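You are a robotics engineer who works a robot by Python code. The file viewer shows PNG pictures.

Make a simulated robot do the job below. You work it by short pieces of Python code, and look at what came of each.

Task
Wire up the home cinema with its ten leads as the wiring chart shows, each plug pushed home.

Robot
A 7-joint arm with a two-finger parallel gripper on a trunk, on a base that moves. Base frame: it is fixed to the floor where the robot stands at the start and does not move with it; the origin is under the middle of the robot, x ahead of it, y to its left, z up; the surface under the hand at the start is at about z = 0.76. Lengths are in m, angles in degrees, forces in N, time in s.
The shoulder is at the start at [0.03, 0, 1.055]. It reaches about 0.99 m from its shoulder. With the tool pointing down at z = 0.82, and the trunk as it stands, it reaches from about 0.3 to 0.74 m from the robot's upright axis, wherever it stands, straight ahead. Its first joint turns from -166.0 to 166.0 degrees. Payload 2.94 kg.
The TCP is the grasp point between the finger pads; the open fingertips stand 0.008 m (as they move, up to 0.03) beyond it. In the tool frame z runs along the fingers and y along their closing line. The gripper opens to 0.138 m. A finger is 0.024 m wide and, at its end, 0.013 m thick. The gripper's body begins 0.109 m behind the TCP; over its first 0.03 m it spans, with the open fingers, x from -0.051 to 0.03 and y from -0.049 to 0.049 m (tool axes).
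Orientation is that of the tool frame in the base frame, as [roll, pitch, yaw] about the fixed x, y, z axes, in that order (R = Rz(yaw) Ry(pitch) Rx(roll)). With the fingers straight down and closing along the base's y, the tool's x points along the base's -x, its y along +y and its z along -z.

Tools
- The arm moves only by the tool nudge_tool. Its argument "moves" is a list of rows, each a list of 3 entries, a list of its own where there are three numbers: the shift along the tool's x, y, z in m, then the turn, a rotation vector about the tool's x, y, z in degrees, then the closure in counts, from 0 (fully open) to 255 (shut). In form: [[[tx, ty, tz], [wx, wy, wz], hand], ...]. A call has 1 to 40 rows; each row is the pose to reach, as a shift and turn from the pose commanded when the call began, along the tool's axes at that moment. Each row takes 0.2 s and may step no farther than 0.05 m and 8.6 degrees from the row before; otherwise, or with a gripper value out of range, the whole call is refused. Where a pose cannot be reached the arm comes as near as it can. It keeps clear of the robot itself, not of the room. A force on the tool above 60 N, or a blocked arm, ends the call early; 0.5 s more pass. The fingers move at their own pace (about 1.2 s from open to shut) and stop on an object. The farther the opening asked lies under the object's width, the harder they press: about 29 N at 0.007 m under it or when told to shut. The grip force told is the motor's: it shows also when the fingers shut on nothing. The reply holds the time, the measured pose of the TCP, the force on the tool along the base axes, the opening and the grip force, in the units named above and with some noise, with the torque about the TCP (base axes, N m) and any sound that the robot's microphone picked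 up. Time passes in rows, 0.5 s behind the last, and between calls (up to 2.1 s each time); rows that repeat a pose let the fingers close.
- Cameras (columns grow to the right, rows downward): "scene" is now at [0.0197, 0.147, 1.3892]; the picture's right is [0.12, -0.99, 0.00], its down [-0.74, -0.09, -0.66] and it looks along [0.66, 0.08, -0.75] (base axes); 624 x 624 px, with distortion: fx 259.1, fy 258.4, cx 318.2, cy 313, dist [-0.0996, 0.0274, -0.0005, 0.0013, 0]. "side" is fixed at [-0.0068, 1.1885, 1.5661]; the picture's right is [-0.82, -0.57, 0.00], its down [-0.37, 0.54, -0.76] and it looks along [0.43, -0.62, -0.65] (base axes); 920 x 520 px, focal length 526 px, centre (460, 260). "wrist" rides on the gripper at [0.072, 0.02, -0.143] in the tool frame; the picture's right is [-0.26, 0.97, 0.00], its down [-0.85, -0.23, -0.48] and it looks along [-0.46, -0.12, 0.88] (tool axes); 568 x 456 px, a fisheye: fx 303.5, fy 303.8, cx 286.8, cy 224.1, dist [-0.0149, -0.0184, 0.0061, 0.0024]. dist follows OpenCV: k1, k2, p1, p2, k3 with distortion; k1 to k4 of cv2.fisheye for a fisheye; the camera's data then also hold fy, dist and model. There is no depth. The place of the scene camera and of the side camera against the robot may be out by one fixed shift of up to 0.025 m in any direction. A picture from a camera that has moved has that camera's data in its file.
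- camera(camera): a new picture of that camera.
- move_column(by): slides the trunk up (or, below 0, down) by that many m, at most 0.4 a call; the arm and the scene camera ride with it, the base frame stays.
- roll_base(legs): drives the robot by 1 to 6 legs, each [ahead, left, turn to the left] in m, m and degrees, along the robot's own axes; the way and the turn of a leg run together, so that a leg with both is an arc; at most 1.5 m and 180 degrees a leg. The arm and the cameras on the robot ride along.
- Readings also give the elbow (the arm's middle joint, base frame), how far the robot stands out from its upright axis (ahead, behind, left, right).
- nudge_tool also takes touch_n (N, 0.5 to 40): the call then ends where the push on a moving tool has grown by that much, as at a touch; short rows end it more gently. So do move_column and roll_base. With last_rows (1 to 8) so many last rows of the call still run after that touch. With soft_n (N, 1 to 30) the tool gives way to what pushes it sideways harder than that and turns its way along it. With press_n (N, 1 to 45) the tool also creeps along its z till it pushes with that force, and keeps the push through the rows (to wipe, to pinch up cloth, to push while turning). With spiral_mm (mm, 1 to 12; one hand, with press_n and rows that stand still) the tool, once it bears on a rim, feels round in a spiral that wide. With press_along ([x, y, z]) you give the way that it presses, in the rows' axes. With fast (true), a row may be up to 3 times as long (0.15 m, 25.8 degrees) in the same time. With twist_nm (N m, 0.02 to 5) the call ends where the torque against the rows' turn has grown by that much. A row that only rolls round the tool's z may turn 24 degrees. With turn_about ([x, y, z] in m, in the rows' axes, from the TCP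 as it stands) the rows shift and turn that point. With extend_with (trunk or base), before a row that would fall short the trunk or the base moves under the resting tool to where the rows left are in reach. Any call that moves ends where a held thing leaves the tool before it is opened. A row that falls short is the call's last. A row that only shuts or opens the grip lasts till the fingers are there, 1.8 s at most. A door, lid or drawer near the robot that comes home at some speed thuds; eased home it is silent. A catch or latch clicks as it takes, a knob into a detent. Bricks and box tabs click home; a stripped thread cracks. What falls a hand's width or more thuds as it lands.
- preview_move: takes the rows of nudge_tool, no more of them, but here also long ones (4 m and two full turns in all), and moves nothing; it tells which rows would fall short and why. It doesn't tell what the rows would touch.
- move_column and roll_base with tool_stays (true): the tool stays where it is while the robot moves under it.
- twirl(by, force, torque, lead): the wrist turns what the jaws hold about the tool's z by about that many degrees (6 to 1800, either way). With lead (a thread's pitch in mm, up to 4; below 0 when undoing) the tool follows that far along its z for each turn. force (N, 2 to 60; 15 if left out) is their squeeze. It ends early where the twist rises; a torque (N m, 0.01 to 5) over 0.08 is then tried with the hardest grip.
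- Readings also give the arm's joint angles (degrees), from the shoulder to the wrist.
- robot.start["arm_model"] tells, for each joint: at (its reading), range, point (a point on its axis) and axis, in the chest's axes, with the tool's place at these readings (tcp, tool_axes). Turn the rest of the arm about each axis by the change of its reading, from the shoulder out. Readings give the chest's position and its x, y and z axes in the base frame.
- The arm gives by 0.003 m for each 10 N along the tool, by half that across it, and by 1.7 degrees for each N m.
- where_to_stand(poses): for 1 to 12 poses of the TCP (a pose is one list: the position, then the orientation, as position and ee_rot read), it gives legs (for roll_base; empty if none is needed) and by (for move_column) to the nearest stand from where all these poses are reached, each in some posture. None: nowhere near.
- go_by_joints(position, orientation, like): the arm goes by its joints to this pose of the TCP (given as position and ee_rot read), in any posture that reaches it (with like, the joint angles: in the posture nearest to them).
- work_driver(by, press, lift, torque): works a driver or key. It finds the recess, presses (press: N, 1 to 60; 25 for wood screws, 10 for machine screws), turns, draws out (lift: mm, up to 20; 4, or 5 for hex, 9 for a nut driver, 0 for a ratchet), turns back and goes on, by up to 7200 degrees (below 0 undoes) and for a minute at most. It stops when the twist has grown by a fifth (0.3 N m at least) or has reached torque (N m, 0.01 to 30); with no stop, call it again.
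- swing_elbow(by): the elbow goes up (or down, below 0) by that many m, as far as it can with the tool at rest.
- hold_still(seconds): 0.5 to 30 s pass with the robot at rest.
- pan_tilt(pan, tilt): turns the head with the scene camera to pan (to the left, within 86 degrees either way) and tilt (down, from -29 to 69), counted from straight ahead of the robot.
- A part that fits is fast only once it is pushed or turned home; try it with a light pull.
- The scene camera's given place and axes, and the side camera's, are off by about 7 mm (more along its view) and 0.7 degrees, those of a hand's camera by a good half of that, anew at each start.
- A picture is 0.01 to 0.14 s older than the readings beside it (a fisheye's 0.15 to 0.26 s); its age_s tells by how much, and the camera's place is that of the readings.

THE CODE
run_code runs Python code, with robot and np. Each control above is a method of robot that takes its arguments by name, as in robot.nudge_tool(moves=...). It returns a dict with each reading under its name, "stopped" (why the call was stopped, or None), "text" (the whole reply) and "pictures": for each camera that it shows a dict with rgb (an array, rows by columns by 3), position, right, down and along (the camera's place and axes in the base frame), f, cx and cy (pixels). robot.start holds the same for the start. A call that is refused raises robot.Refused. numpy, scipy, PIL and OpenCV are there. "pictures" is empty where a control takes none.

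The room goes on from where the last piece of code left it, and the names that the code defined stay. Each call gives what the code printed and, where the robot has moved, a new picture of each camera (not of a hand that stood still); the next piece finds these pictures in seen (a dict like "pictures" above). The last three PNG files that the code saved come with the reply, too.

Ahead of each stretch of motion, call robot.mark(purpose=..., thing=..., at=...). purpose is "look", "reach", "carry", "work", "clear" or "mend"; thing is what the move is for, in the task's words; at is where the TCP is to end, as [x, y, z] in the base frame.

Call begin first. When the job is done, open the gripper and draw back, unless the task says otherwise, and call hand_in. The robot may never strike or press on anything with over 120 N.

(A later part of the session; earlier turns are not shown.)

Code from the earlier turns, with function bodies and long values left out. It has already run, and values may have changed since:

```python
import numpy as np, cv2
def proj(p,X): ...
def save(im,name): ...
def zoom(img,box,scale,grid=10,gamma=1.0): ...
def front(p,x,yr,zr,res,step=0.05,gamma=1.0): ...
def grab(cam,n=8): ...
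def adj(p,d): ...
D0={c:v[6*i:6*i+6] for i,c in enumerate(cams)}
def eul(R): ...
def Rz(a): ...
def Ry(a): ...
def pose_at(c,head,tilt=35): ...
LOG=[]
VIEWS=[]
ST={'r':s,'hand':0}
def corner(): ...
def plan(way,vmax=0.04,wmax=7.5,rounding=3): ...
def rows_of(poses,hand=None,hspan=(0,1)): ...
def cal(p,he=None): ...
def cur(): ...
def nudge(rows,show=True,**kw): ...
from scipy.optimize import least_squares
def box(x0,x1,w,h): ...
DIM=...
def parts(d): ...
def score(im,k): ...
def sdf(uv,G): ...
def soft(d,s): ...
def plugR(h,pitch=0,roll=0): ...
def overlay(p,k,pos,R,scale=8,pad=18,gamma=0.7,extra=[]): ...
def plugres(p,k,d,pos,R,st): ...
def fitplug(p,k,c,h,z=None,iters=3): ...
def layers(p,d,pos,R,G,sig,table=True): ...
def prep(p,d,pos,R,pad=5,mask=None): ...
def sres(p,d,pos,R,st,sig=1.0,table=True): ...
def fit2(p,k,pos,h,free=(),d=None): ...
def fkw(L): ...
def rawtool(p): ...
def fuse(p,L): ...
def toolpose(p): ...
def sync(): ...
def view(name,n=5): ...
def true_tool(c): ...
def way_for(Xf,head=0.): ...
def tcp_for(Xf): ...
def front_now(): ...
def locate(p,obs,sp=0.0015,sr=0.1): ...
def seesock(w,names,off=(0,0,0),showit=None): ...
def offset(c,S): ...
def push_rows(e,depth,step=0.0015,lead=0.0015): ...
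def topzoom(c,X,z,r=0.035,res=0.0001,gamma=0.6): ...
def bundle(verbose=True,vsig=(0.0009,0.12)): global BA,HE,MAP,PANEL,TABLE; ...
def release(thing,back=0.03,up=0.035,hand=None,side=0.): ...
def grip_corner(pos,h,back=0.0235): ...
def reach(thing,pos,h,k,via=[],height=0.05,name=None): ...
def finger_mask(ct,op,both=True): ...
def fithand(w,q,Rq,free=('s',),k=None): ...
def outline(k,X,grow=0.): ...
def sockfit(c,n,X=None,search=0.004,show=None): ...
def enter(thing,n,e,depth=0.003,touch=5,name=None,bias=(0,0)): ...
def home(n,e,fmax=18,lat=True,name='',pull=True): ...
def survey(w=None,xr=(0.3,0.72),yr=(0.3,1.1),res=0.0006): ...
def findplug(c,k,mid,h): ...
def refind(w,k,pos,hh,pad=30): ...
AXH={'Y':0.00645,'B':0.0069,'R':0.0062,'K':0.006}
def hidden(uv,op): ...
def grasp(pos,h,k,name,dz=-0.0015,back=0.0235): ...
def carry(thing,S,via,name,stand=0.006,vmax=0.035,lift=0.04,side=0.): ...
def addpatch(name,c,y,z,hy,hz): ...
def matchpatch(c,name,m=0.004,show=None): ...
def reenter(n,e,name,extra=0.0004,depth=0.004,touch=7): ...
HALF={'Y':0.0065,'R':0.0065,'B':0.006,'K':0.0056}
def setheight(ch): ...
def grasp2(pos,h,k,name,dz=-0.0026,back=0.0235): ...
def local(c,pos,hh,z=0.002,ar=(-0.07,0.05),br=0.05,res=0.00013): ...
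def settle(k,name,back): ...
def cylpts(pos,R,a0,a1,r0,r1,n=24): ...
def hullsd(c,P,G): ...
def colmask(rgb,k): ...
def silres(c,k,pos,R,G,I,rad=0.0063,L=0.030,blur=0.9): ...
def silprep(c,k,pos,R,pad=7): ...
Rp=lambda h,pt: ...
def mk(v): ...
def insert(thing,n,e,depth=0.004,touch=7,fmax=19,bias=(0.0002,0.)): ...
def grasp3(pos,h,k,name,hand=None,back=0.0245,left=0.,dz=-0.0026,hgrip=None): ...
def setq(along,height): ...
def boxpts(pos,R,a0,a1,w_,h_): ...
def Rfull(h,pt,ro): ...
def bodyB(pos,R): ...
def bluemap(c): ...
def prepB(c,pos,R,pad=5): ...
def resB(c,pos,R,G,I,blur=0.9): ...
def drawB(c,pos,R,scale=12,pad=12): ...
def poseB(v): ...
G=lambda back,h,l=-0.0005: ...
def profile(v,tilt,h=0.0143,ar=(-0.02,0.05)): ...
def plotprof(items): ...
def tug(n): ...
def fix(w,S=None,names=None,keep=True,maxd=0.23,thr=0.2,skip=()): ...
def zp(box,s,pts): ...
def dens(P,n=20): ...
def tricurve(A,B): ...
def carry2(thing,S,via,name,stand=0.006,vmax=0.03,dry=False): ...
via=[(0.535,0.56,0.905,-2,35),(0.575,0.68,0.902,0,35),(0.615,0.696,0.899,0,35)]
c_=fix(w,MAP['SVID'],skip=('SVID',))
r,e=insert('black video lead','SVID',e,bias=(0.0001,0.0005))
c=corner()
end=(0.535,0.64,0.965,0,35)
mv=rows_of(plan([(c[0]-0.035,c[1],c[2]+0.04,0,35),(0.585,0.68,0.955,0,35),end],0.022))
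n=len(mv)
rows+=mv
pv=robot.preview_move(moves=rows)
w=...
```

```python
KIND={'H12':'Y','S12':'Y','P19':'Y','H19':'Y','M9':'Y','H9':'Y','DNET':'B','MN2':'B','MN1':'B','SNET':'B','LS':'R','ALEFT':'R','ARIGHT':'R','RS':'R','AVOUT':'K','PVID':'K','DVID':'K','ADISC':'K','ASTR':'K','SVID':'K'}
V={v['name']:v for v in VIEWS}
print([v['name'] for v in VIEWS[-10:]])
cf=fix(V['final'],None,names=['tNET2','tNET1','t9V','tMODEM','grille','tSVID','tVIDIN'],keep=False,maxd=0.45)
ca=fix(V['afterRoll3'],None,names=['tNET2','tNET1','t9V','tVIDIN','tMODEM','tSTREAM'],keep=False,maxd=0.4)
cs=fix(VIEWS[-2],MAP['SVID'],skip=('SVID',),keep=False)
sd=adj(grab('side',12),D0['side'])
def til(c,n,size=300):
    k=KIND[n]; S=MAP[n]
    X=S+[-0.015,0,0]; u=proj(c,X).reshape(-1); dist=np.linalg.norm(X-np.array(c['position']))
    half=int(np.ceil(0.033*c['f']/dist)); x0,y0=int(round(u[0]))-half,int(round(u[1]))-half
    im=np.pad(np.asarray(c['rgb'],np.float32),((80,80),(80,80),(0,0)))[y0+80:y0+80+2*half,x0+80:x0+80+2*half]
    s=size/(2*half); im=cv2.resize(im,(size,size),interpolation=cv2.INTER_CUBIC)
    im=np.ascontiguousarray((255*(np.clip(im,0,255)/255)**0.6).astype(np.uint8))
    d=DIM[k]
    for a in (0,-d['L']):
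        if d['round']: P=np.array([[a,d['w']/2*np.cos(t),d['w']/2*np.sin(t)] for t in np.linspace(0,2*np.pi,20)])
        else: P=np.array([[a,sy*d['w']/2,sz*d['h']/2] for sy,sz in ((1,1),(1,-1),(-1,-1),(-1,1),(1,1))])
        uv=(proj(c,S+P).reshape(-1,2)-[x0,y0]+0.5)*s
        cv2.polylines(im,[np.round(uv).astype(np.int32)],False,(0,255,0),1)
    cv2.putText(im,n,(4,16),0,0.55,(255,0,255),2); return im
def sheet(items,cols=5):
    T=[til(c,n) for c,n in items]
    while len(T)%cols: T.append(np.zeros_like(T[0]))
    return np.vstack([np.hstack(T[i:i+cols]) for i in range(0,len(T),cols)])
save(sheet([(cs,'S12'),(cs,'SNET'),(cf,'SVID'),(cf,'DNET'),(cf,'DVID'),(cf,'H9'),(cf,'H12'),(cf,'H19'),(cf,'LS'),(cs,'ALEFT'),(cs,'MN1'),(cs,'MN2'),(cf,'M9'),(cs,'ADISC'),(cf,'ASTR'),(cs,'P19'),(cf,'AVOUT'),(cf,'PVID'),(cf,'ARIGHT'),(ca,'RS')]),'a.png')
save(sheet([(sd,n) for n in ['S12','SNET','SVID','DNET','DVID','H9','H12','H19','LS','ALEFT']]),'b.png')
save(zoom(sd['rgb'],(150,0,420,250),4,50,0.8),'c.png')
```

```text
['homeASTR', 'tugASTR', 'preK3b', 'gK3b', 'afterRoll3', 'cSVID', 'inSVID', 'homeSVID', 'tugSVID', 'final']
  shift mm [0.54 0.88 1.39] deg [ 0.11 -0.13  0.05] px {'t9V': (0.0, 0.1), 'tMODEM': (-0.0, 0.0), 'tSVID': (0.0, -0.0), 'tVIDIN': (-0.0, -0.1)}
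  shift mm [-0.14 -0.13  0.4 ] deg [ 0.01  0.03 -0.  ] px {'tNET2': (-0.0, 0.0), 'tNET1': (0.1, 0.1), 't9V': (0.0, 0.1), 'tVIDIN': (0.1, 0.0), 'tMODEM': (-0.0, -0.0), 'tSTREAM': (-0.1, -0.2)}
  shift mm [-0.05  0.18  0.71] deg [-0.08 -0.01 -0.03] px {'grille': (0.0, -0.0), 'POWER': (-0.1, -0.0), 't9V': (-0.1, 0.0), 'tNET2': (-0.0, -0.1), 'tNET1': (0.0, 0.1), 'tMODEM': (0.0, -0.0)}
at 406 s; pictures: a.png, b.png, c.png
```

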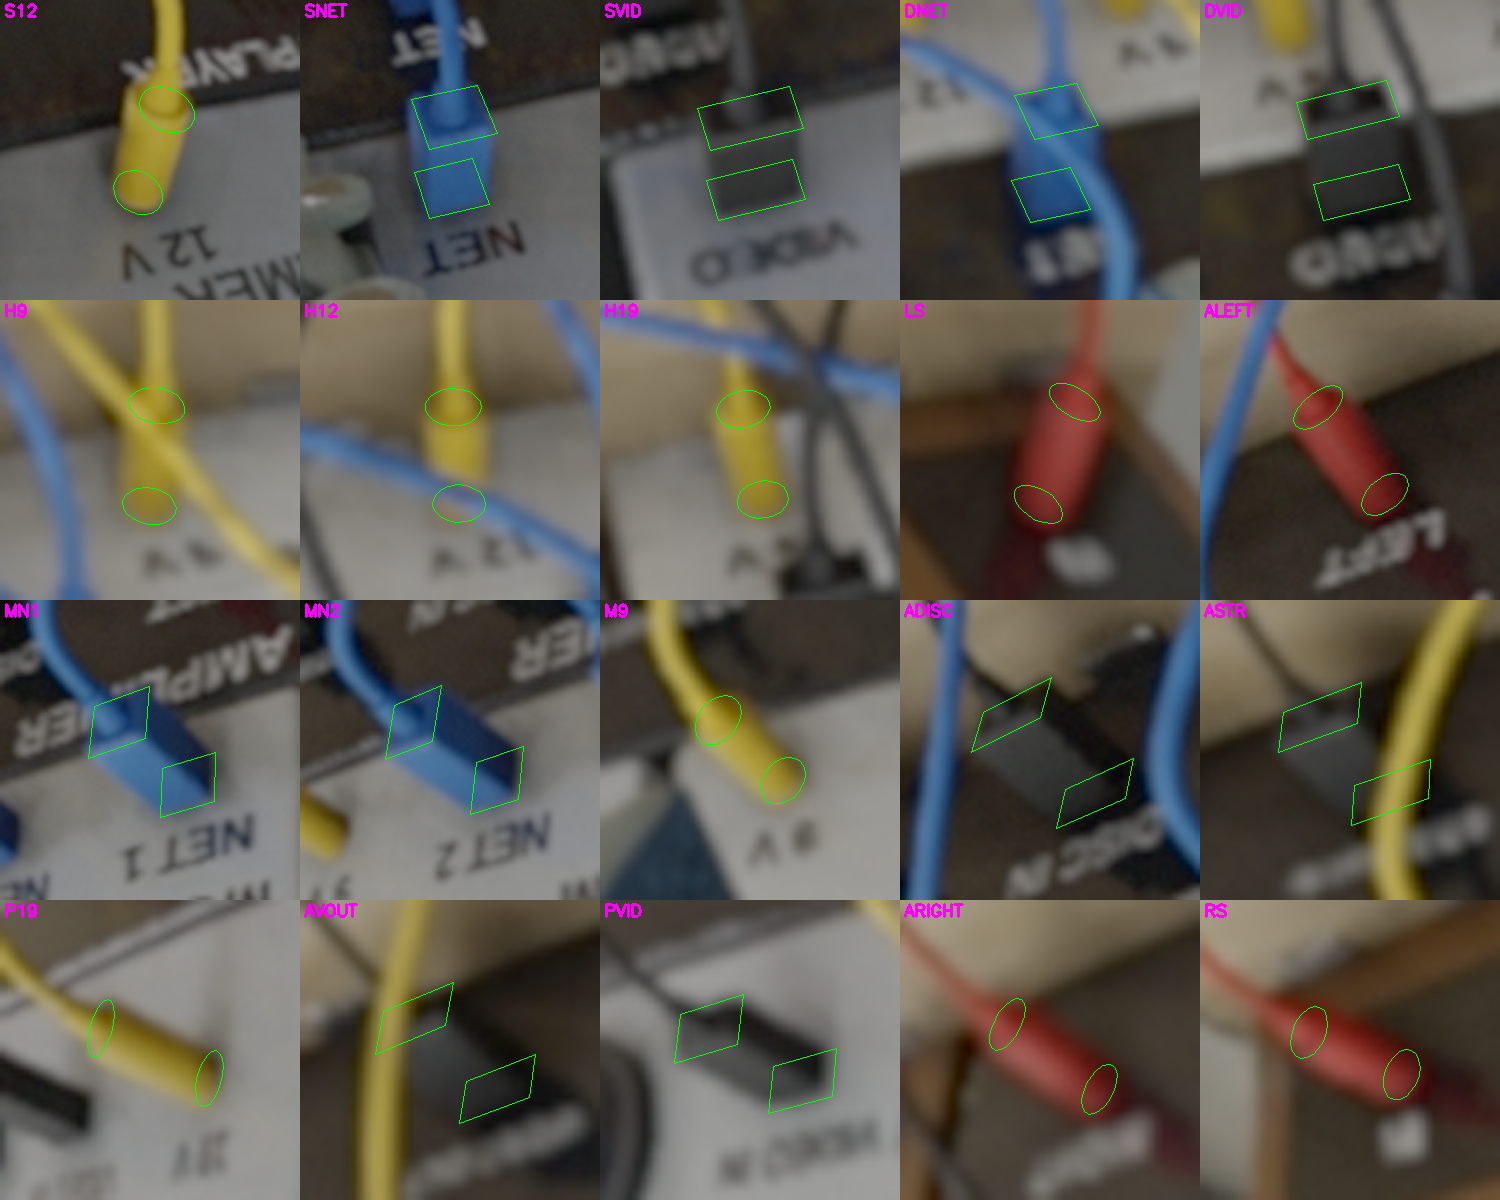

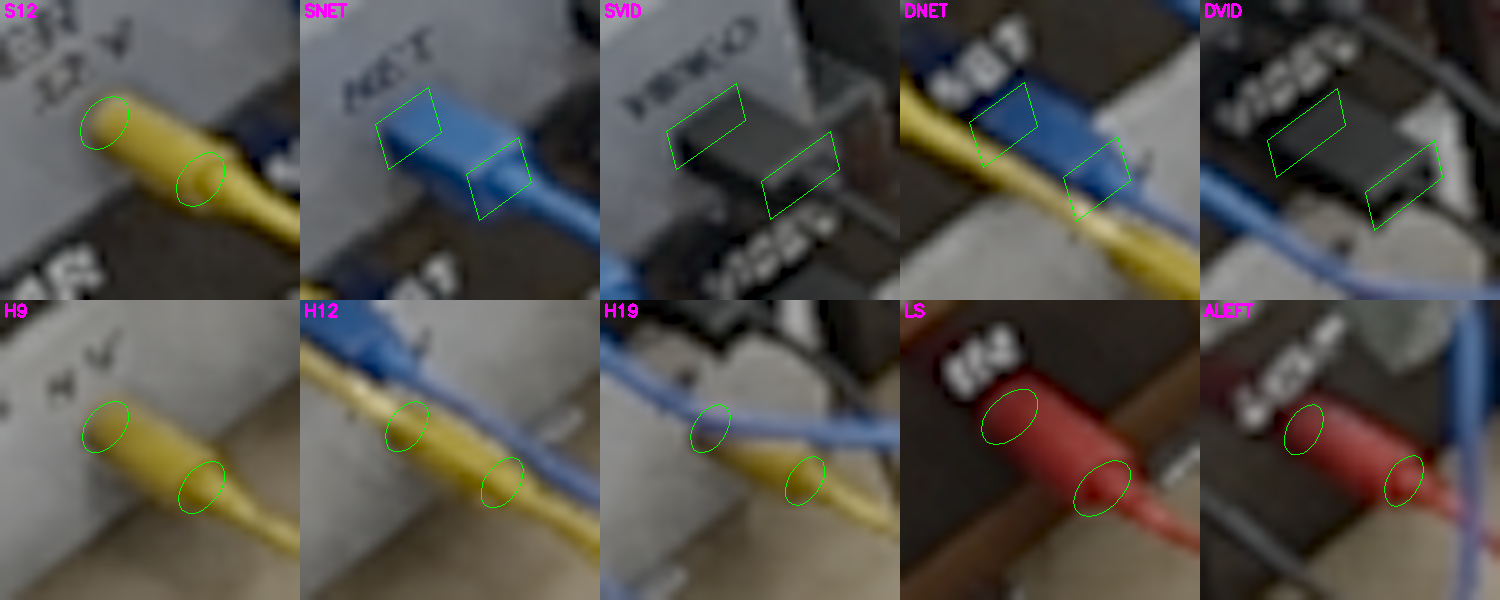

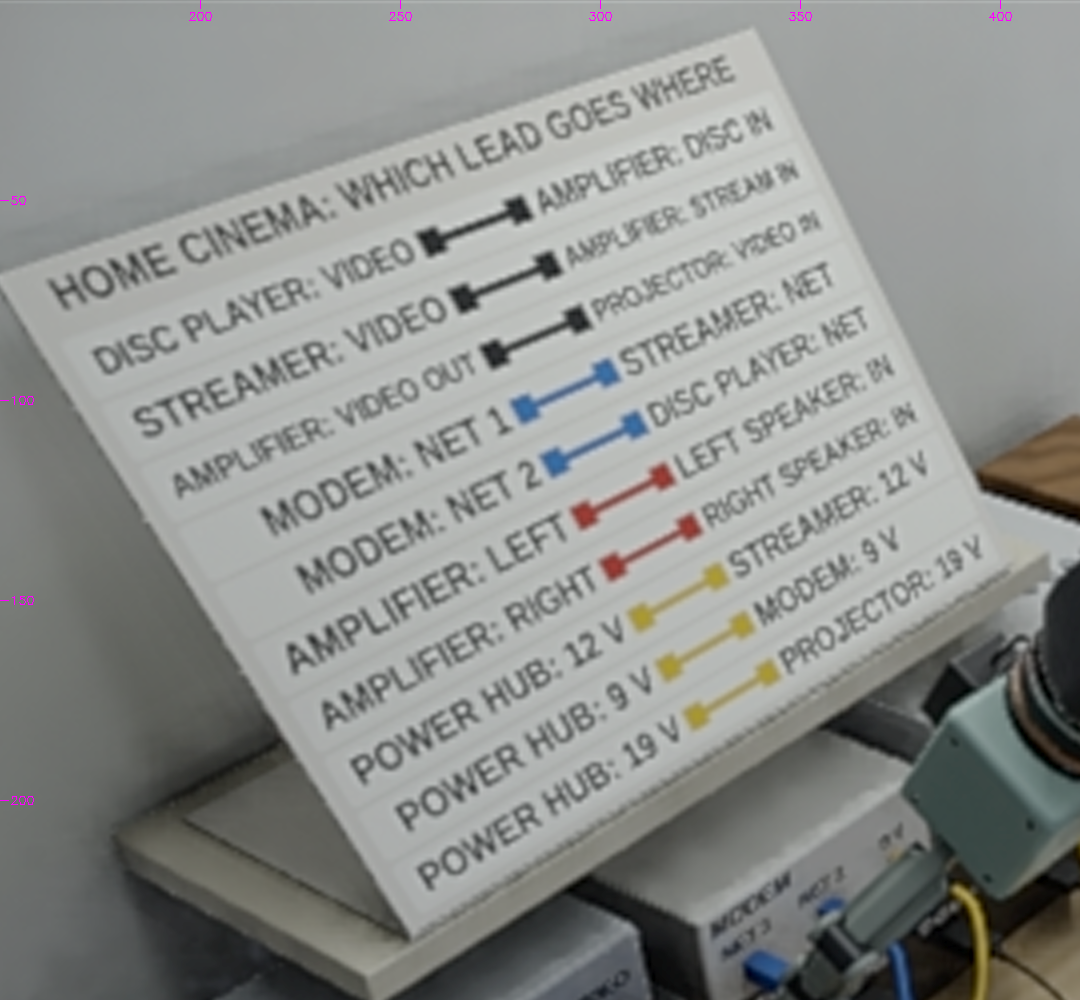

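```python
names=[v['name'] for v in VIEWS]
import io,contextlib
def fixq(v,S):
    with contextlib.redirect_stdout(io.StringIO()):
        for nm in (['tNET2','tNET1','t9V','tMODEM','grille','POWER','KER','tSVID','tSNET'],):
            try: return fix(v,None,names=nm,keep=False,maxd=0.33)
            except Exception as ex: return cal(v)
items=[]
for nm in ['outS12','outDNET','preDNET','outMN2','preLS','outLS','preDVID','tugDVID','preMN1','preSNET','tugSNET','midH9','cSVID','tugSVID','final']:
    c=fixq(V[nm],None); t=til(c,'S12'); cv2.putText(t,nm,(60,16),0,0.55,(255,0,255),2); items.append(t)
save(np.vstack([np.hstack(items[i:i+5]) for i in (0,5,10)]),'a.png')
```

```text
at 406 s; pictures: a.png
```

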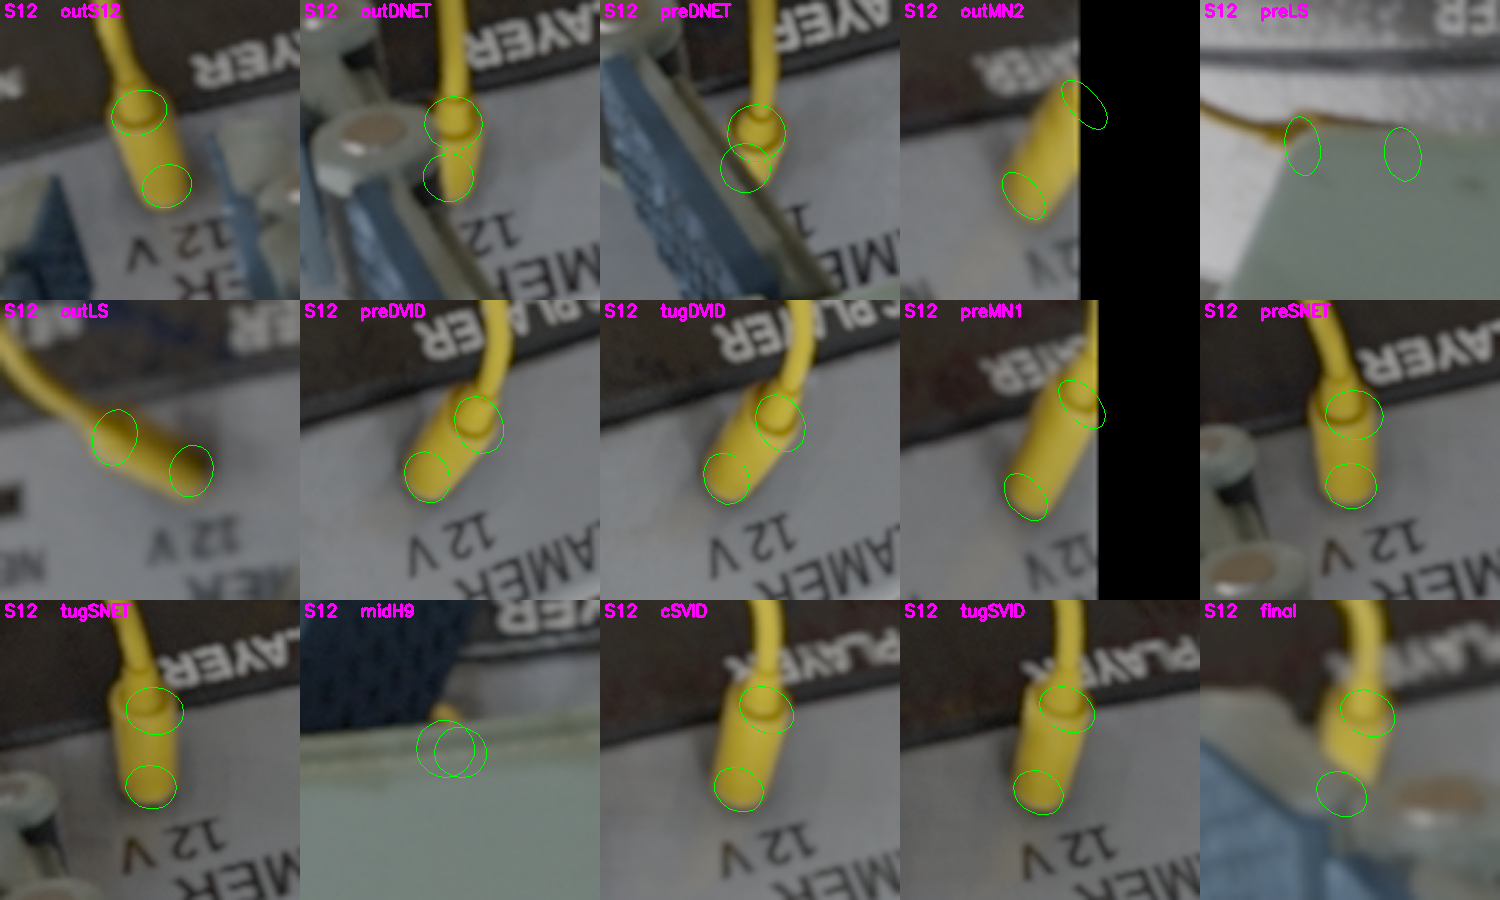

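```python
CF={}
def cfix(nm):
    if nm not in CF: CF[nm]=fixq(V[nm],None)
    return CF[nm]
def fitseat(n,vs,extra=[]):
    k=KIND[n]; S=MAP[n]; data=[]
    for c in [cfix(v) for v in vs]+extra:
        try:
            G_,I_=silprep(c,k,S,np.eye(3),6); data.append((c,G_,I_))
        except Exception as ex: pass
    def pose(v):
        R=Rz(v[3])@Ry(v[4]); return S+np.array(v[:3])*1e-3,R
    def f(v):
        p,R=pose(v); return np.concatenate([silres(c,k,p,R,G_,I_) for c,G_,I_ in data]+[np.array(v[1:3])*0.5])
    s=least_squares(f,np.zeros(5),loss='soft_l1',f_scale=0.15,diff_step=None,x_scale=1,jac='3-point')
    p,R=pose(s.x); rear=p-R[:,0]*0.03-(S-[0.03,0,0])
    print(n,vs,'front mm',np.round(s.x[:3],2),'yaw,pitch',np.round(s.x[3:],1),'rear mm',np.round(rear*1e3,2),'rms %.3f'%np.sqrt(np.mean(s.fun**2)))
    return p,R
fitseat('S12',['outS12','outLS'])
fitseat('S12',['outS12'])
fitseat('S12',['preDVID','tugDVID','preSNET','tugSNET','cSVID','tugSVID'])
fitseat('S12',['preDVID','tugSNET','tugSVID'])
fitseat('M9',['tugMN1','preMN1','tugSVID','final','afterRoll3'])
fitseat('P19',['tugM9','preM9','tugSVID','afterADISC'])
fitseat('H12',['outH12'])
fitseat('H12',['tugH9','preH9'])
fitseat('H12',['cSVID','tugSVID'])
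fitseat('H19',['tugH9','preH9','tugDVID'])
fitseat('H9',['cSVID','tugSVID'])
fitseat('LS',['final','tugH9','tugSNET'])
fitseat('ALEFT',['cSVID','tugSVID','tugASTR'])
fitseat('ARIGHT',['tugASTR','tugRS','final'])
fitseat('RS',['afterRoll3','final'])
```

```text
S12 ['outS12', 'outLS'] front mm [-0.92 -0.71  0.51] yaw,pitch [-1.2 -1.5] rear mm [-0.91 -0.09 -0.28] rms 0.148
S12 ['outS12'] front mm [10.22 -1.6  -6.49] yaw,pitch [ 0.1 -5.6] rear mm [10.37 -1.64 -9.44] rms 0.157
S12 ['preDVID', 'tugDVID', 'preSNET', 'tugSNET', 'cSVID', 'tugSVID'] front mm [-2.47 -0.15 -0.15] yaw,pitch [ 3.7 -2.1] rear mm [-2.39 -2.08 -1.26] rms 0.137
S12 ['preDVID', 'tugSNET', 'tugSVID'] front mm [-2.4  -0.03 -0.25] yaw,pitch [ 3.9 -1.9] rear mm [-2.31 -2.07 -1.27] rms 0.135
M9 ['tugMN1', 'preMN1', 'tugSVID', 'final', 'afterRoll3'] front mm [-1.11 -0.45  0.64] yaw,pitch [-0.7  0.4] rear mm [-1.11 -0.1   0.83] rms 0.167
P19 ['tugM9', 'preM9', 'tugSVID', 'afterADISC'] front mm [ 1.73 -4.74 -1.86] yaw,pitch [-10.   4.] rear mm [2.25 0.46 0.22] rms 0.429
H12 ['outH12'] front mm [ 15.27  -2.05 -10.37] yaw,pitch [ 1.  -1.4] rear mm [ 15.28  -2.6  -11.12] rms 0.207
H12 ['tugH9', 'preH9'] front mm [ 31.47 -15.38 -18.34] yaw,pitch [ 5.1 -6.3] rear mm [ 31.77 -18.05 -21.63] rms 0.291
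H12 ['cSVID', 'tugSVID'] front mm [-2.96 -2.28  4.57] yaw,pitch [ -6.9 -14.6] rear mm [-1.79  1.18 -2.97] rms 1.089
H19 ['tugH9', 'preH9', 'tugDVID'] front mm [-1.32 -0.9  -1.11] yaw,pitch [1.3 0.8] rear mm [-1.31 -1.56 -0.7 ] rms 0.338
H9 ['cSVID', 'tugSVID'] front mm [-2.65  0.63  0.2 ] yaw,pitch [ -0.2 -11.4] rear mm [-2.06  0.71 -5.73] rms 0.373
LS ['final', 'tugH9', 'tugSNET'] front mm [-1.78  0.42  0.44] yaw,pitch [3.7 0.6] rear mm [-1.72 -1.5   0.74] rms 0.125
ALEFT ['cSVID', 'tugSVID', 'tugASTR'] front mm [-1.49 -0.46  1.84] yaw,pitch [-0.3 -2.4] rear mm [-1.46 -0.31  0.58] rms 0.143
ARIGHT ['tugASTR', 'tugRS', 'final'] front mm [0.22 0.09 1.59] yaw,pitch [ 0.8 -1.6] rear mm [ 0.23 -0.36  0.77] rms 0.161
RS ['afterRoll3', 'final'] front mm [-0.52 -0.83  1.53] yaw,pitch [-3.  -1.1] rear mm [-0.48  0.72  0.96] rms 0.119
at 406 s; pictures: none, as the robot has not moved
```

```python
def visible(n,nm):
    v=V[nm]; c=cal(v); S=MAP[n]; out=[]
    for a in (0,-0.015,-0.03):
        X=S+[a,0,0]; Xc=(X-np.array(c['position']))
        if Xc@np.array(c['along'])<0.03: return None
        u=proj(c,X).reshape(-1)
        if not(25<u[0]<545 and 15<u[1]<440): return None
        if hidden(u,v['opening']): return None
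    return np.linalg.norm(S-np.array(c['position']))
VIS={}
for n in KIND:
    i0=max(i for i,nm in enumerate(names) if nm in ('tug'+n,'pull'+n+'b'))
    VIS[n]=[(nm,round(d,3)) for nm in names[i0+1:] for d in [visible(n,nm)] if d is not None and d<0.34]
    print(n,VIS[n])
```

```text
float64(0.222)), ('nearDVID', np.float64(0.222)), ('inDVID', np.float64(0.218)), ('homeDVID', np.float64(0.213)), ('tugDVID', np.float64(0.213)), ('preALEFT', np.float64(0.249)), ('nearALEFT', np.float64(0.246)), ('inALEFT', np.float64(0.243)), ('homeALEFT', np.float64(0.235)), ('tugALEFT', np.float64(0.236)), ('preMN1', np.float64(0.274)), ('nearMN1', np.float64(0.271)), ('inMN1', np.float64(0.267)), ('homeMN1', np.float64(0.261)), ('tugMN1', np.float64(0.261)), ('atMN1', np.float64(0.261)), ('preSNET', np.float64(0.257)), ('nearSNET', np.float64(0.258)), ('inSNET', np.float64(0.249)), ('homeSNET', np.float64(0.243)), ('tugSNET', np.float64(0.242)), ('cSVID', np.float64(0.257)), ('inSVID', np.float64(0.251)), ('homeSVID', np.float64(0.247)), ('tugSVID', np.float64(0.247))]
MN2 [('outMN2', np.float64(0.249)), ('outAVOUT', np.float64(0.291)), ('prePVID', np.float64(0.298)), ('nearPVID', np.float64(0.296)), ('inPVID', np.float64(0.293)), ('homePVID', np.float64(0.29)), ('tugPVID', np.float64(0.29)), ('outPVID', np.float64(0.337)), ('preP19', np.float64(0.256)), ('nearP19', np.float64(0.255)), ('inP19', np.float64(0.249)), ('homeP19', np.float64(0.245)), ('tugP19', np.float64(0.244)), ('preH19b', np.float64(0.246)), ('inH19', np.float64(0.239)), ('homeH19', np.float64(0.234)), ('tugH19', np.float64(0.234)), ('preDVID', np.float64(0.258)), ('nearDVID', np.float64(0.26)), ('inDVID', np.float64(0.256)), ('homeDVID', np.float64(0.252)), ('tugDVID', np.float64(0.252)), ('preM9', np.float64(0.219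)), ('nearM9', np.float64(0.22)), ('inM9', np.float64(0.214)), ('homeM9', np.float64(0.207)), ('tugM9', np.float64(0.207)), ('atM9', np.float64(0.207)), ('homeMN1', np.float64(0.214)), ('tugMN1', np.float64(0.213)), ('atMN1', np.float64(0.213)), ('preSNET', np.float64(0.328)), ('nearSNET', np.float64(0.329)), ('inSNET', np.float64(0.321)), ('homeSNET', np.float64(0.317)), ('tugSNET', np.float64(0.316)), ('preH9', np.float64(0.336)), ('inH9', np.float64(0.331)), ('cASTR', np.float64(0.207)), ('nearASTR', np.float64(0.206)), ('inASTR', np.float64(0.202)), ('homeASTR', np.float64(0.195)), ('tugASTR', np.float64(0.197)), ('cSVID', np.float64(0.29)), ('inSVID', np.float64(0.285)), ('homeSVID', np.float64(0.282)), ('tugSVID', np.float64(0.281))]
MN1 [('atMN1', np.float64(0.2)), ('preSNET', np.float64(0.292)), ('nearSNET', np.float64(0.292)), ('inSNET', np.float64(0.284)), ('homeSNET', np.float64(0.279)), ('tugSNET', np.float64(0.278)), ('preH9', np.float64(0.29)), ('inH9', np.float64(0.285)), ('homeH9', np.float64(0.28)), ('tugH9', np.float64(0.281)), ('cASTR', np.float64(0.234)), ('nearASTR', np.float64(0.233)), ('cSVID', np.float64(0.26)), ('inSVID', np.float64(0.254)), ('homeSVID', np.float64(0.251)), ('tugSVID', np.float64(0.25))]
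SNET [('cSVID', np.float64(0.222)), ('inSVID', np.float64(0.214)), ('homeSVID', np.float64(0.21)), ('tugSVID', np.float64(0.21))]
LS [('preR1b', np.float64(0.274)), ('gR1b', np.float64(0.263)), ('midH9', np.float64(0.322)), ('preH9', np.float64(0.266)), ('inH9', np.float64(0.261)), ('homeH9', np.float64(0.256)), ('tugH9', np.float64(0.256))]
ALEFT [('preADISC', np.float64(0.223)), ('nearADISC', np.float64(0.224)), ('inADISC', np.float64(0.218)), ('homeADISC', np.float64(0.213)), ('tugADISC', np.float64(0.213)), ('preM9', np.float64(0.277)), ('nearM9', np.float64(0.278)), ('inM9', np.float64(0.273)), ('homeM9', np.float64(0.268)), ('tugM9', np.float64(0.268)), ('atM9', np.float64(0.268)), ('preMN1', np.float64(0.263)), ('nearMN1', np.float64(0.263)), ('inMN1', np.float64(0.259)), ('homeMN1', np.float64(0.253)), ('tugMN1', np.float64(0.252)), ('atMN1', np.float64(0.252)), ('preSNET', np.float64(0.332)), ('nearSNET', np.float64(0.333)), ('inSNET', np.float64(0.325)), ('homeSNET', np.float64(0.322)), ('tugSNET', np.float64(0.32)), ('preH9', np.float64(0.304)), ('inH9', np.float64(0.299)), ('homeH9', np.float64(0.294)), ('tugH9', np.float64(0.295)), ('cASTR', np.float64(0.254)), ('nearASTR', np.float64(0.254)), ('inASTR', np.float64(0.251)), ('homeASTR', np.float64(0.246)), ('tugASTR', np.float64(0.246)), ('cSVID', np.float64(0.305)), ('inSVID', np.float64(0.3)), ('homeSVID', np.float64(0.298)), ('tugSVID', np.float64(0.296))]
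ARIGHT [('preRS', np.float64(0.244)), ('nearRS', np.float64(0.24)), ('inRS', np.float64(0.233)), ('homeRS', np.float64(0.225)), ('tugRS', np.float64(0.226)), ('cASTR', np.float64(0.3)), ('nearASTR', np.float64(0.302)), ('inASTR', np.float64(0.298)), ('homeASTR', np.float64(0.295)), ('tugASTR', np.float64(0.294))]
RS []
AVOUT [('outAVOUT', np.float64(0.277)), ('preK2b', np.float64(0.329)), ('gripK2b', np.float64(0.315)), ('prePVID', np.float64(0.277)), ('nearPVID', np.float64(0.276)), ('inPVID', np.float64(0.272)), ('homePVID', np.float64(0.27)), ('tugPVID', np.float64(0.268)), ('outPVID', np.float64(0.326)), ('preP19', np.float64(0.277)), ('nearP19', np.float64(0.278)), ('inP19', np.float64(0.273)), ('homeP19', np.float64(0.269)), ('tugP19', np.float64(0.267)), ('preALEFT', np.float64(0.338)), ('nearALEFT', np.float64(0.338)), ('inALEFT', np.float64(0.335)), ('homeALEFT', np.float64(0.329)), ('tugALEFT', np.float64(0.329)), ('preADISC', np.float64(0.28)), ('nearADISC', np.float64(0.281)), ('inADISC', np.float64(0.276)), ('homeADISC', np.float64(0.273)), ('tugADISC', np.float64(0.273)), ('preM9', np.float64(0.297)), ('nearM9', np.float64(0.298)), ('inM9', np.float64(0.294)), ('homeM9', np.float64(0.29)), ('tugM9', np.float64(0.289)), ('atM9', np.float64(0.289)), ('preARIGHT', np.float64(0.239)), ('nearARIGHT', np.float64(0.236)), ('inARIGHT', np.float64(0.229)), ('homeARIGHT', np.float64(0.22)), ('tugARIGHT', np.float64(0.22)), ('cASTR', np.float64(0.24)), ('nearASTR', np.float64(0.241)), ('inASTR', np.float64(0.237)), ('homeASTR', np.float64(0.233)), ('tugASTR', np.float64(0.232))]
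PVID [('outPVID', np.float64(0.267)), ('preP19', np.float64(0.23)), ('nearP19', np.float64(0.23)), ('inP19', np.float64(0.224)), ('homeP19', np.float64(0.218)), ('tugP19', np.float64(0.217)), ('preM9', np.float64(0.272)), ('nearM9', np.float64(0.272)), ('inM9', np.float64(0.268)), ('homeM9', np.float64(0.263)), ('tugM9', np.float64(0.263)), ('atM9', np.float64(0.263)), ('afterARIGHT', np.float64(0.317))]
DVID [('preALEFT', np.float64(0.216)), ('nearALEFT', np.float64(0.213)), ('inALEFT', np.float64(0.208)), ('homeALEFT', np.float64(0.199)), ('tugALEFT', np.float64(0.2)), ('preADISC', np.float64(0.244)), ('nearADISC', np.float64(0.245)), ('inADISC', np.float64(0.239)), ('homeADISC', np.float64(0.235)), ('tugADISC', np.float64(0.235)), ('preM9', np.float64(0.294)), ('nearM9', np.float64(0.295)), ('inM9', np.float64(0.29)), ('homeM9', np.float64(0.285)), ('tugM9', np.float64(0.285)), ('atM9', np.float64(0.285)), ('preMN1', np.float64(0.243)), ('nearMN1', np.float64(0.241)), ('inMN1', np.float64(0.236)), ('homeMN1', np.float64(0.23)), ('tugMN1', np.float64(0.23)), ('atMN1', np.float64(0.23)), ('preSNET', np.float64(0.27)), ('nearSNET', np.float64(0.271)), ('inSNET', np.float64(0.262)), ('homeSNET', np.float64(0.257)), ('tugSNET', np.float64(0.256)), ('midH9', np.float64(0.305)), ('preH9', np.float64(0.237)), ('inH9', np.float64(0.231)), ('homeH9', np.float64(0.225)), ('tugH9', np.float64(0.226)), ('cSVID', np.float64(0.255)), ('inSVID', np.float64(0.249)), ('homeSVID', np.float64(0.245)), ('tugSVID', np.float64(0.244))]
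ADISC [('preM9', np.float64(0.261)), ('nearM9', np.float64(0.262)), ('inM9', np.float64(0.258)), ('homeM9', np.float64(0.252)), ('tugM9', np.float64(0.252)), ('atM9', np.float64(0.252)), ('preMN1', np.float64(0.279)), ('nearMN1', np.float64(0.279)), ('inMN1', np.float64(0.275)), ('homeMN1', np.float64(0.27)), ('tugMN1', np.float64(0.269)), ('atMN1', np.float64(0.269)), ('cASTR', np.float64(0.224)), ('nearASTR', np.float64(0.224)), ('inASTR', np.float64(0.22)), ('homeASTR', np.float64(0.215)), ('tugASTR', np.float64(0.215)), ('inSVID', np.float64(0.337)), ('homeSVID', np.float64(0.334)), ('tugSVID', np.float64(0.332))]
ASTR []
SVID []
at 406 s; pictures: none, as the robot has not moved
```

```python
def row(n,vs,cols=6,size=250):
    T=[]
    for nm in vs:
        t=til(cfix(nm),n,size); cv2.putText(t,nm,(80,16),0,0.5,(255,0,255),1); T.append(t)
    while len(T)<cols: T.append(np.zeros_like(T[0]))
    return np.hstack(T)
for n in ['H12','H19','H9','DNET']: print(n,[a for a,b in VIS[n] if a[:3] in('out','tug','aft','mid','pre','cSV','fin')])
save(np.vstack([row('H12',['outH12','tugH19','tugDVID','tugALEFT','tugH9','tugSVID']),
 row('H19',['preDVID','tugALEFT','tugADISC','tugH9','tugSVID','final']),
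 row('LS',['outLS','preR1b','gR1b','midH9','tugH9','tugSVID']),
 row('DNET',['outDNET','tugH19','tugDVID','tugALEFT','tugSNET','tugSVID']),
 row('ALEFT',['tugADISC','tugM9','tugMN1','tugH9','tugASTR','tugSVID'])]),'a.png')
save(np.vstack([row('MN2',['outMN2','tugP19','tugM9','tugASTR','afterRoll3','tugSVID']),
 row('MN1',['atMN1','tugSNET','tugH9','cASTR','tugSVID','final']),
 row('M9',['tugMN1','tugSNET','tugASTR','afterRoll3','tugSVID','final']),
 row('P19',['tugM9','tugMN1','tugARIGHT','afterARIGHT','tugSVID','final']),
 row('DVID',['tugALEFT','tugADISC','tugMN1','tugH9','tugSVID','final'])]),'b.png')
```

```text
H12 ['outH12', 'preY1a', 'preS12', 'tugS12', 'outS12', 'preDNET', 'tugDNET', 'outDNET', 'preMN2', 'tugMN2', 'tugLS', 'preH19b', 'tugH19', 'preK1a', 'preDVID', 'tugDVID', 'preALEFT', 'tugALEFT', 'preADISC', 'preMN1', 'tugMN1', 'preSNET', 'tugSNET', 'midH9', 'tugH9', 'cSVID', 'tugSVID']
H19 ['preDVID', 'tugDVID', 'preALEFT', 'tugALEFT', 'preADISC', 'tugADISC', 'preM9', 'tugM9', 'preMN1', 'tugMN1', 'preSNET', 'tugSNET', 'midH9', 'preH9', 'tugH9', 'cSVID', 'tugSVID']
H9 ['cSVID', 'tugSVID']
DNET ['outDNET', 'preMN2', 'tugMN2', 'outMN2', 'preLS', 'tugLS', 'preH19b', 'tugH19', 'preK1a', 'preDVID', 'tugDVID', 'preALEFT', 'tugALEFT', 'preMN1', 'tugMN1', 'preSNET', 'tugSNET', 'cSVID', 'tugSVID']
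at 406 s; pictures: a.png, b.png
```

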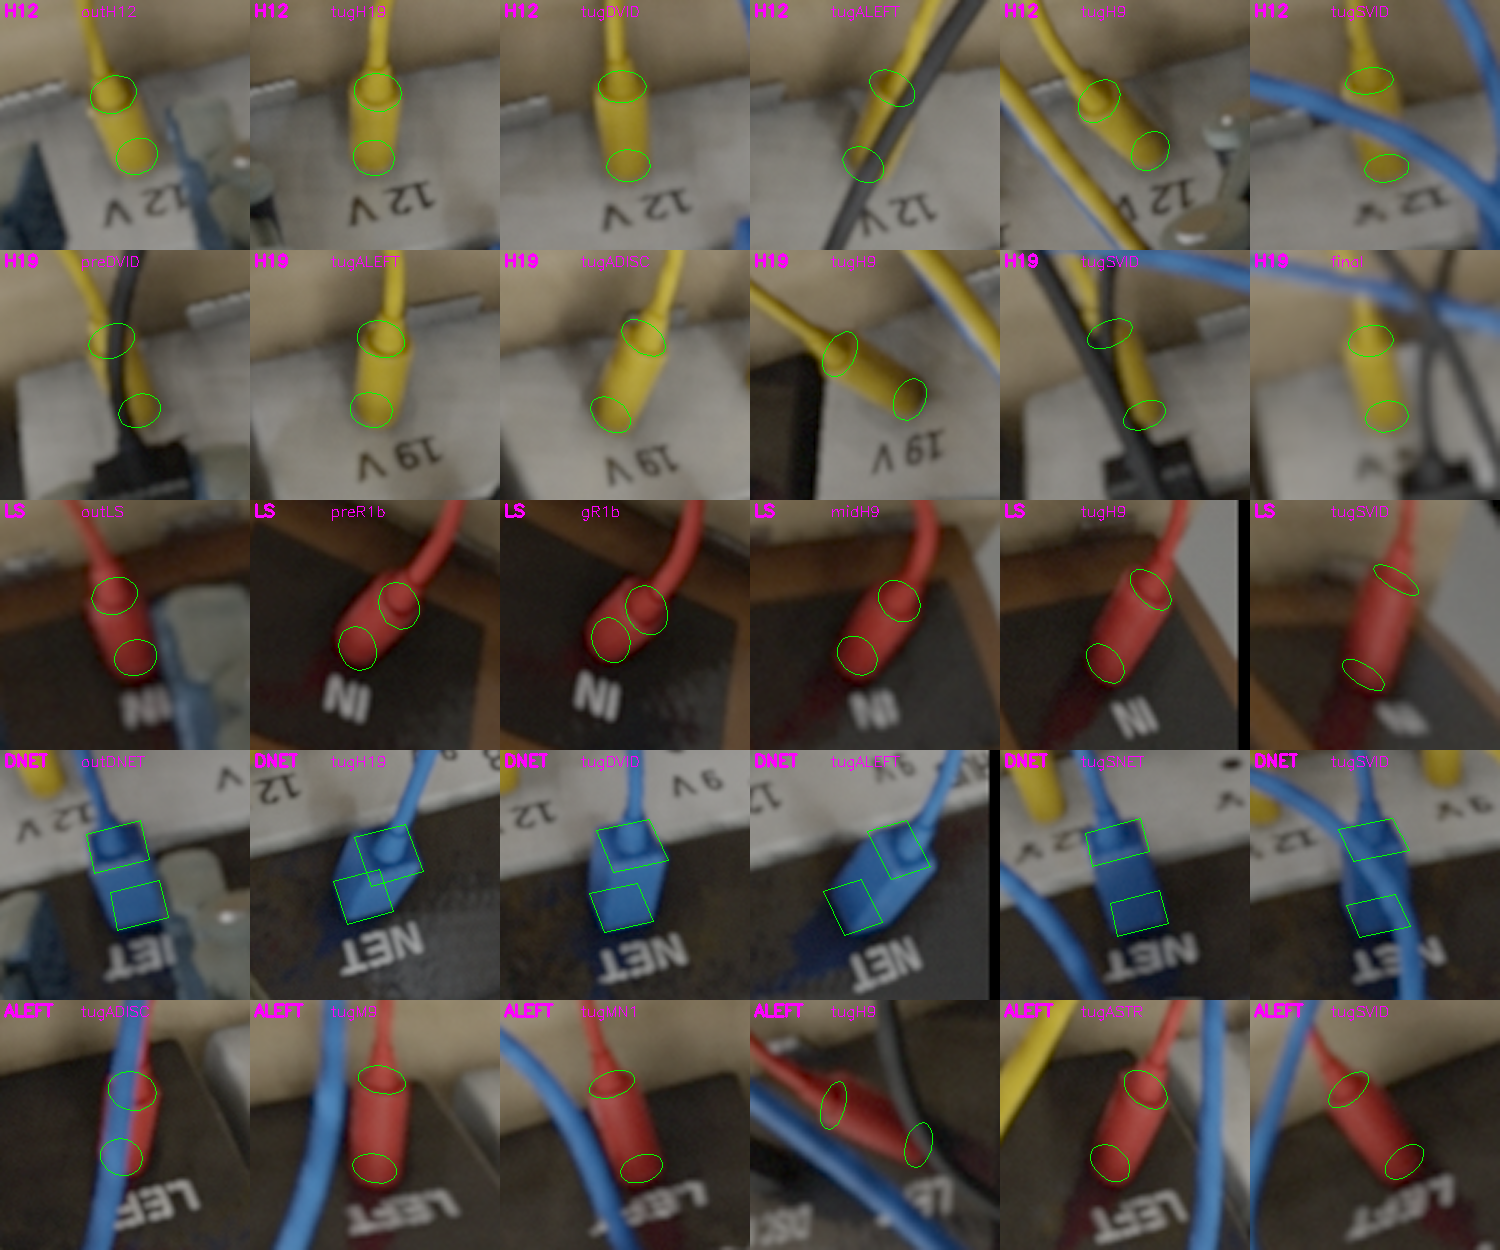

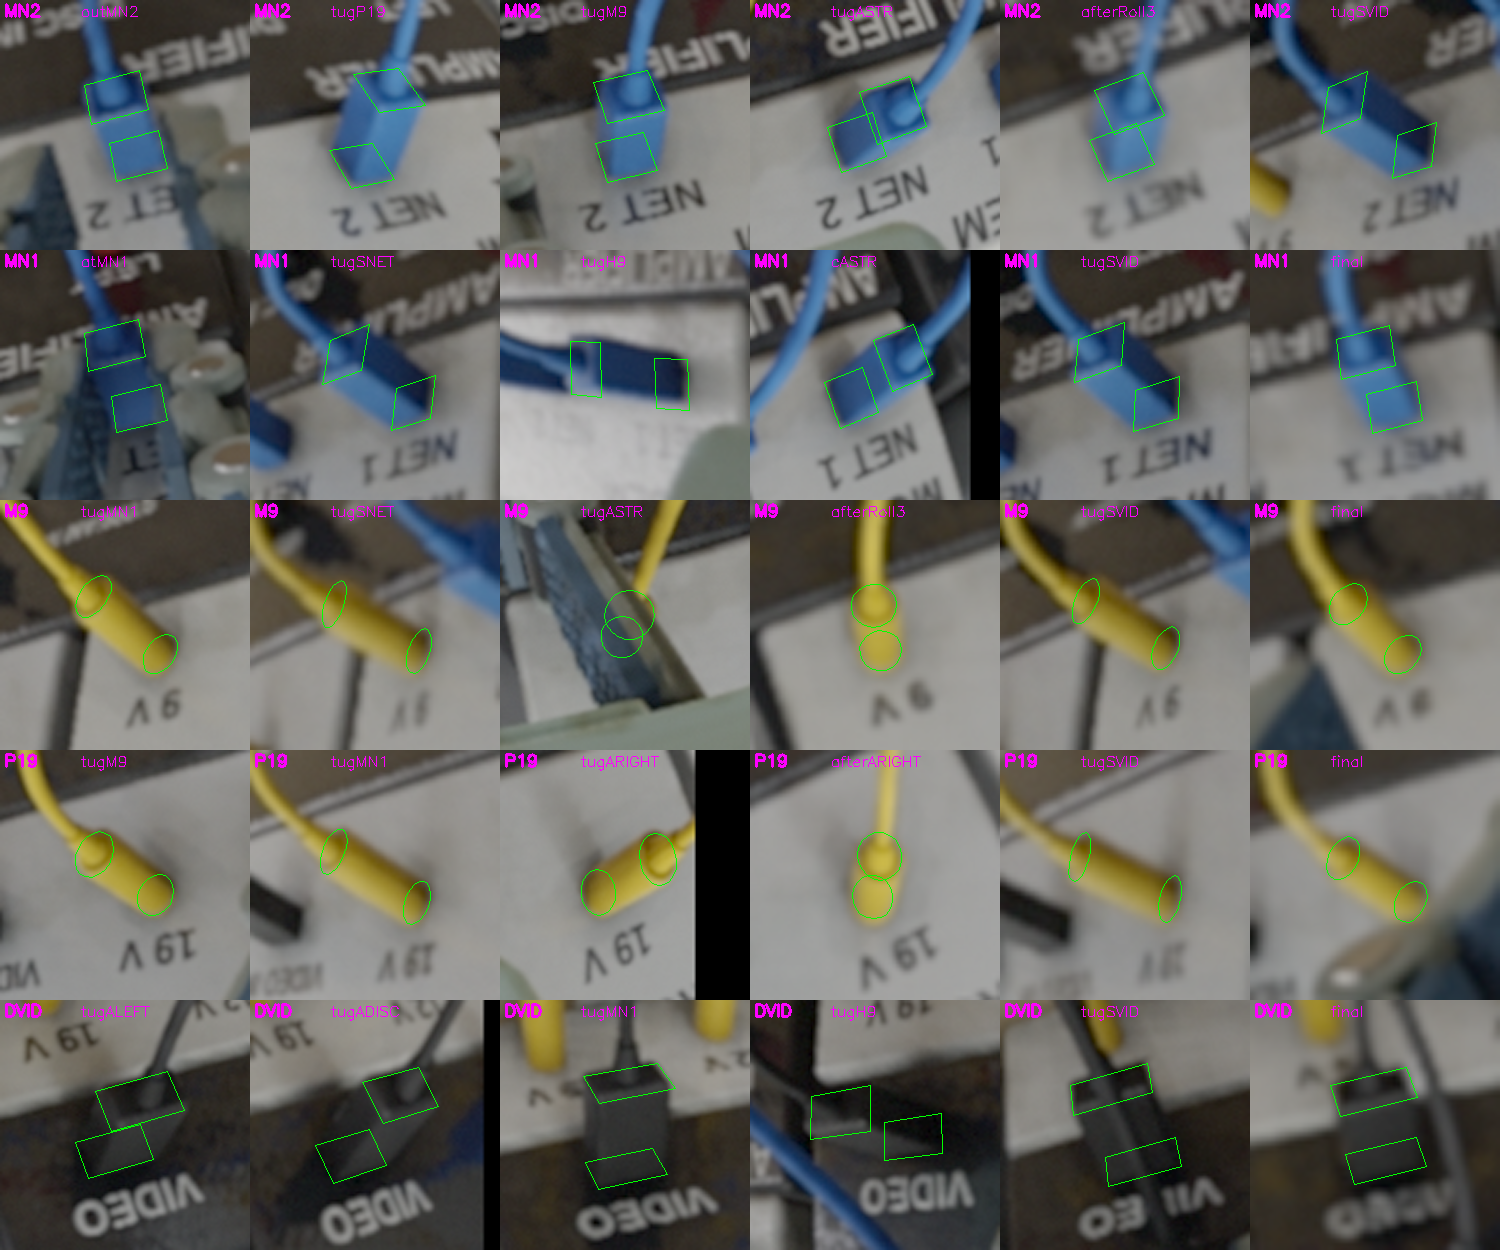

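```python
print(LOG[-1].keys() if hasattr(LOG[-1],'keys') else type(LOG[-1]))
for L in LOG:
    t=L.get('text','') if hasattr(L,'get') else ''
    h=[l for l in t.split('\n') if 'heard' in l]
    if h: print(L.get('clock'),h)
S=MAP['S12']
ps=plan([(0.60,0.78,0.96,0,35),(0.64,0.805,0.93,0,35),(0.667,0.805,0.894,0,35),(0.680,0.805,0.894,0,35)],0.03)
print(robot.preview_move(moves=rows_of(ps))['text'])
p_,R_=pose_at([0.682,0.805,0.894],0,35)
print(robot.where_to_stand(poses=[list(map(float,p_))+list(map(float,eul(R_)))])['text'])
print(AXH,HALF)
print([ (v['name'],v['stand']) for v in VIEWS if v['name'] in('tugS12','tugSNET','tugH9')])
print([(L.get('clock'),[l for l in L['text'].split('\n') if 'robot x' in l]) for L in LOG[::25] if 'text' in L])
```

```text
dict_keys(['stopped', 'text', 'clock', 'position', 'ee_rot', 'force', 'torque', 'opening', 'grip_force', 'joint angles', 'elbow', "joints allow a turn about the tool's z of", 'trunk travel left (down, up)', 'robot x, y, heading', 'stands out', 'chest position', 'chest axes', 'head pan, tilt', 'stops so far'])
25.6 ['heard: snap']
41.3 ['heard: snap']
57.7 ['heard: snap']
74.3 ['heard: snap']
89.5 ['heard: snap']
109.2 ['heard: snap']
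123.7 ['heard: snap']
140.5 ['heard: snap']
162.5 ['heard: snap']
192.6 ['heard: snap']
210.1 ['heard: snap']
228.0 ['heard: snap']
250.1 ['heard: snap']
271.5 ['heard: snap']
291.9 ['heard: snap']
312.7 ['heard: snap']
331.8 ['heard: snap']
356.1 ['heard: snap']
376.3 ['heard: snap']
401.1 ['heard: snap']
would fall short: row 8, 9, 10, 11, 12 (row 8: the arm is stretched; short by 0.027 m and 0.0 degrees; the last pose is in reach with the trunk moved by 0.15 m; with extend_with the robot looks for a place from which the rows are in reach)
legs: [[0.0, 0.3, 0.0]]
by: 0.1
{'Y': 0.007699999999999999, 'B': 0.0072, 'R': 0.007699999999999999, 'K': 0.0068} {'Y': 0.0065, 'R': 0.0065, 'B': 0.006, 'K': 0.0056}
[('tugS12', 1), ('tugSNET', 4), ('tugH9', 4)]
[(6.3, ['robot x, y, heading: [-0.0368, 0.6932, 0.2]']), (57.7, ['robot x, y, heading: [-0.0369, 0.693, 0.2]']), (112.1, ['robot x, y, heading: [-0.0163, 0.3837, 0.7]']), (165.5, ['robot x, y, heading: [-0.0163, 0.3837, 0.7]']), (222.8, ['robot x, y, heading: [-0.0196, 0.4742, 0.2]']), (284.2, ['robot x, y, heading: [-0.0184, 0.3307, 0.3]']), (344.6, ['robot x, y, heading: [-0.0173, 0.052, 0.5]'])]
at 406 s; pictures: scene, wrist, side
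```

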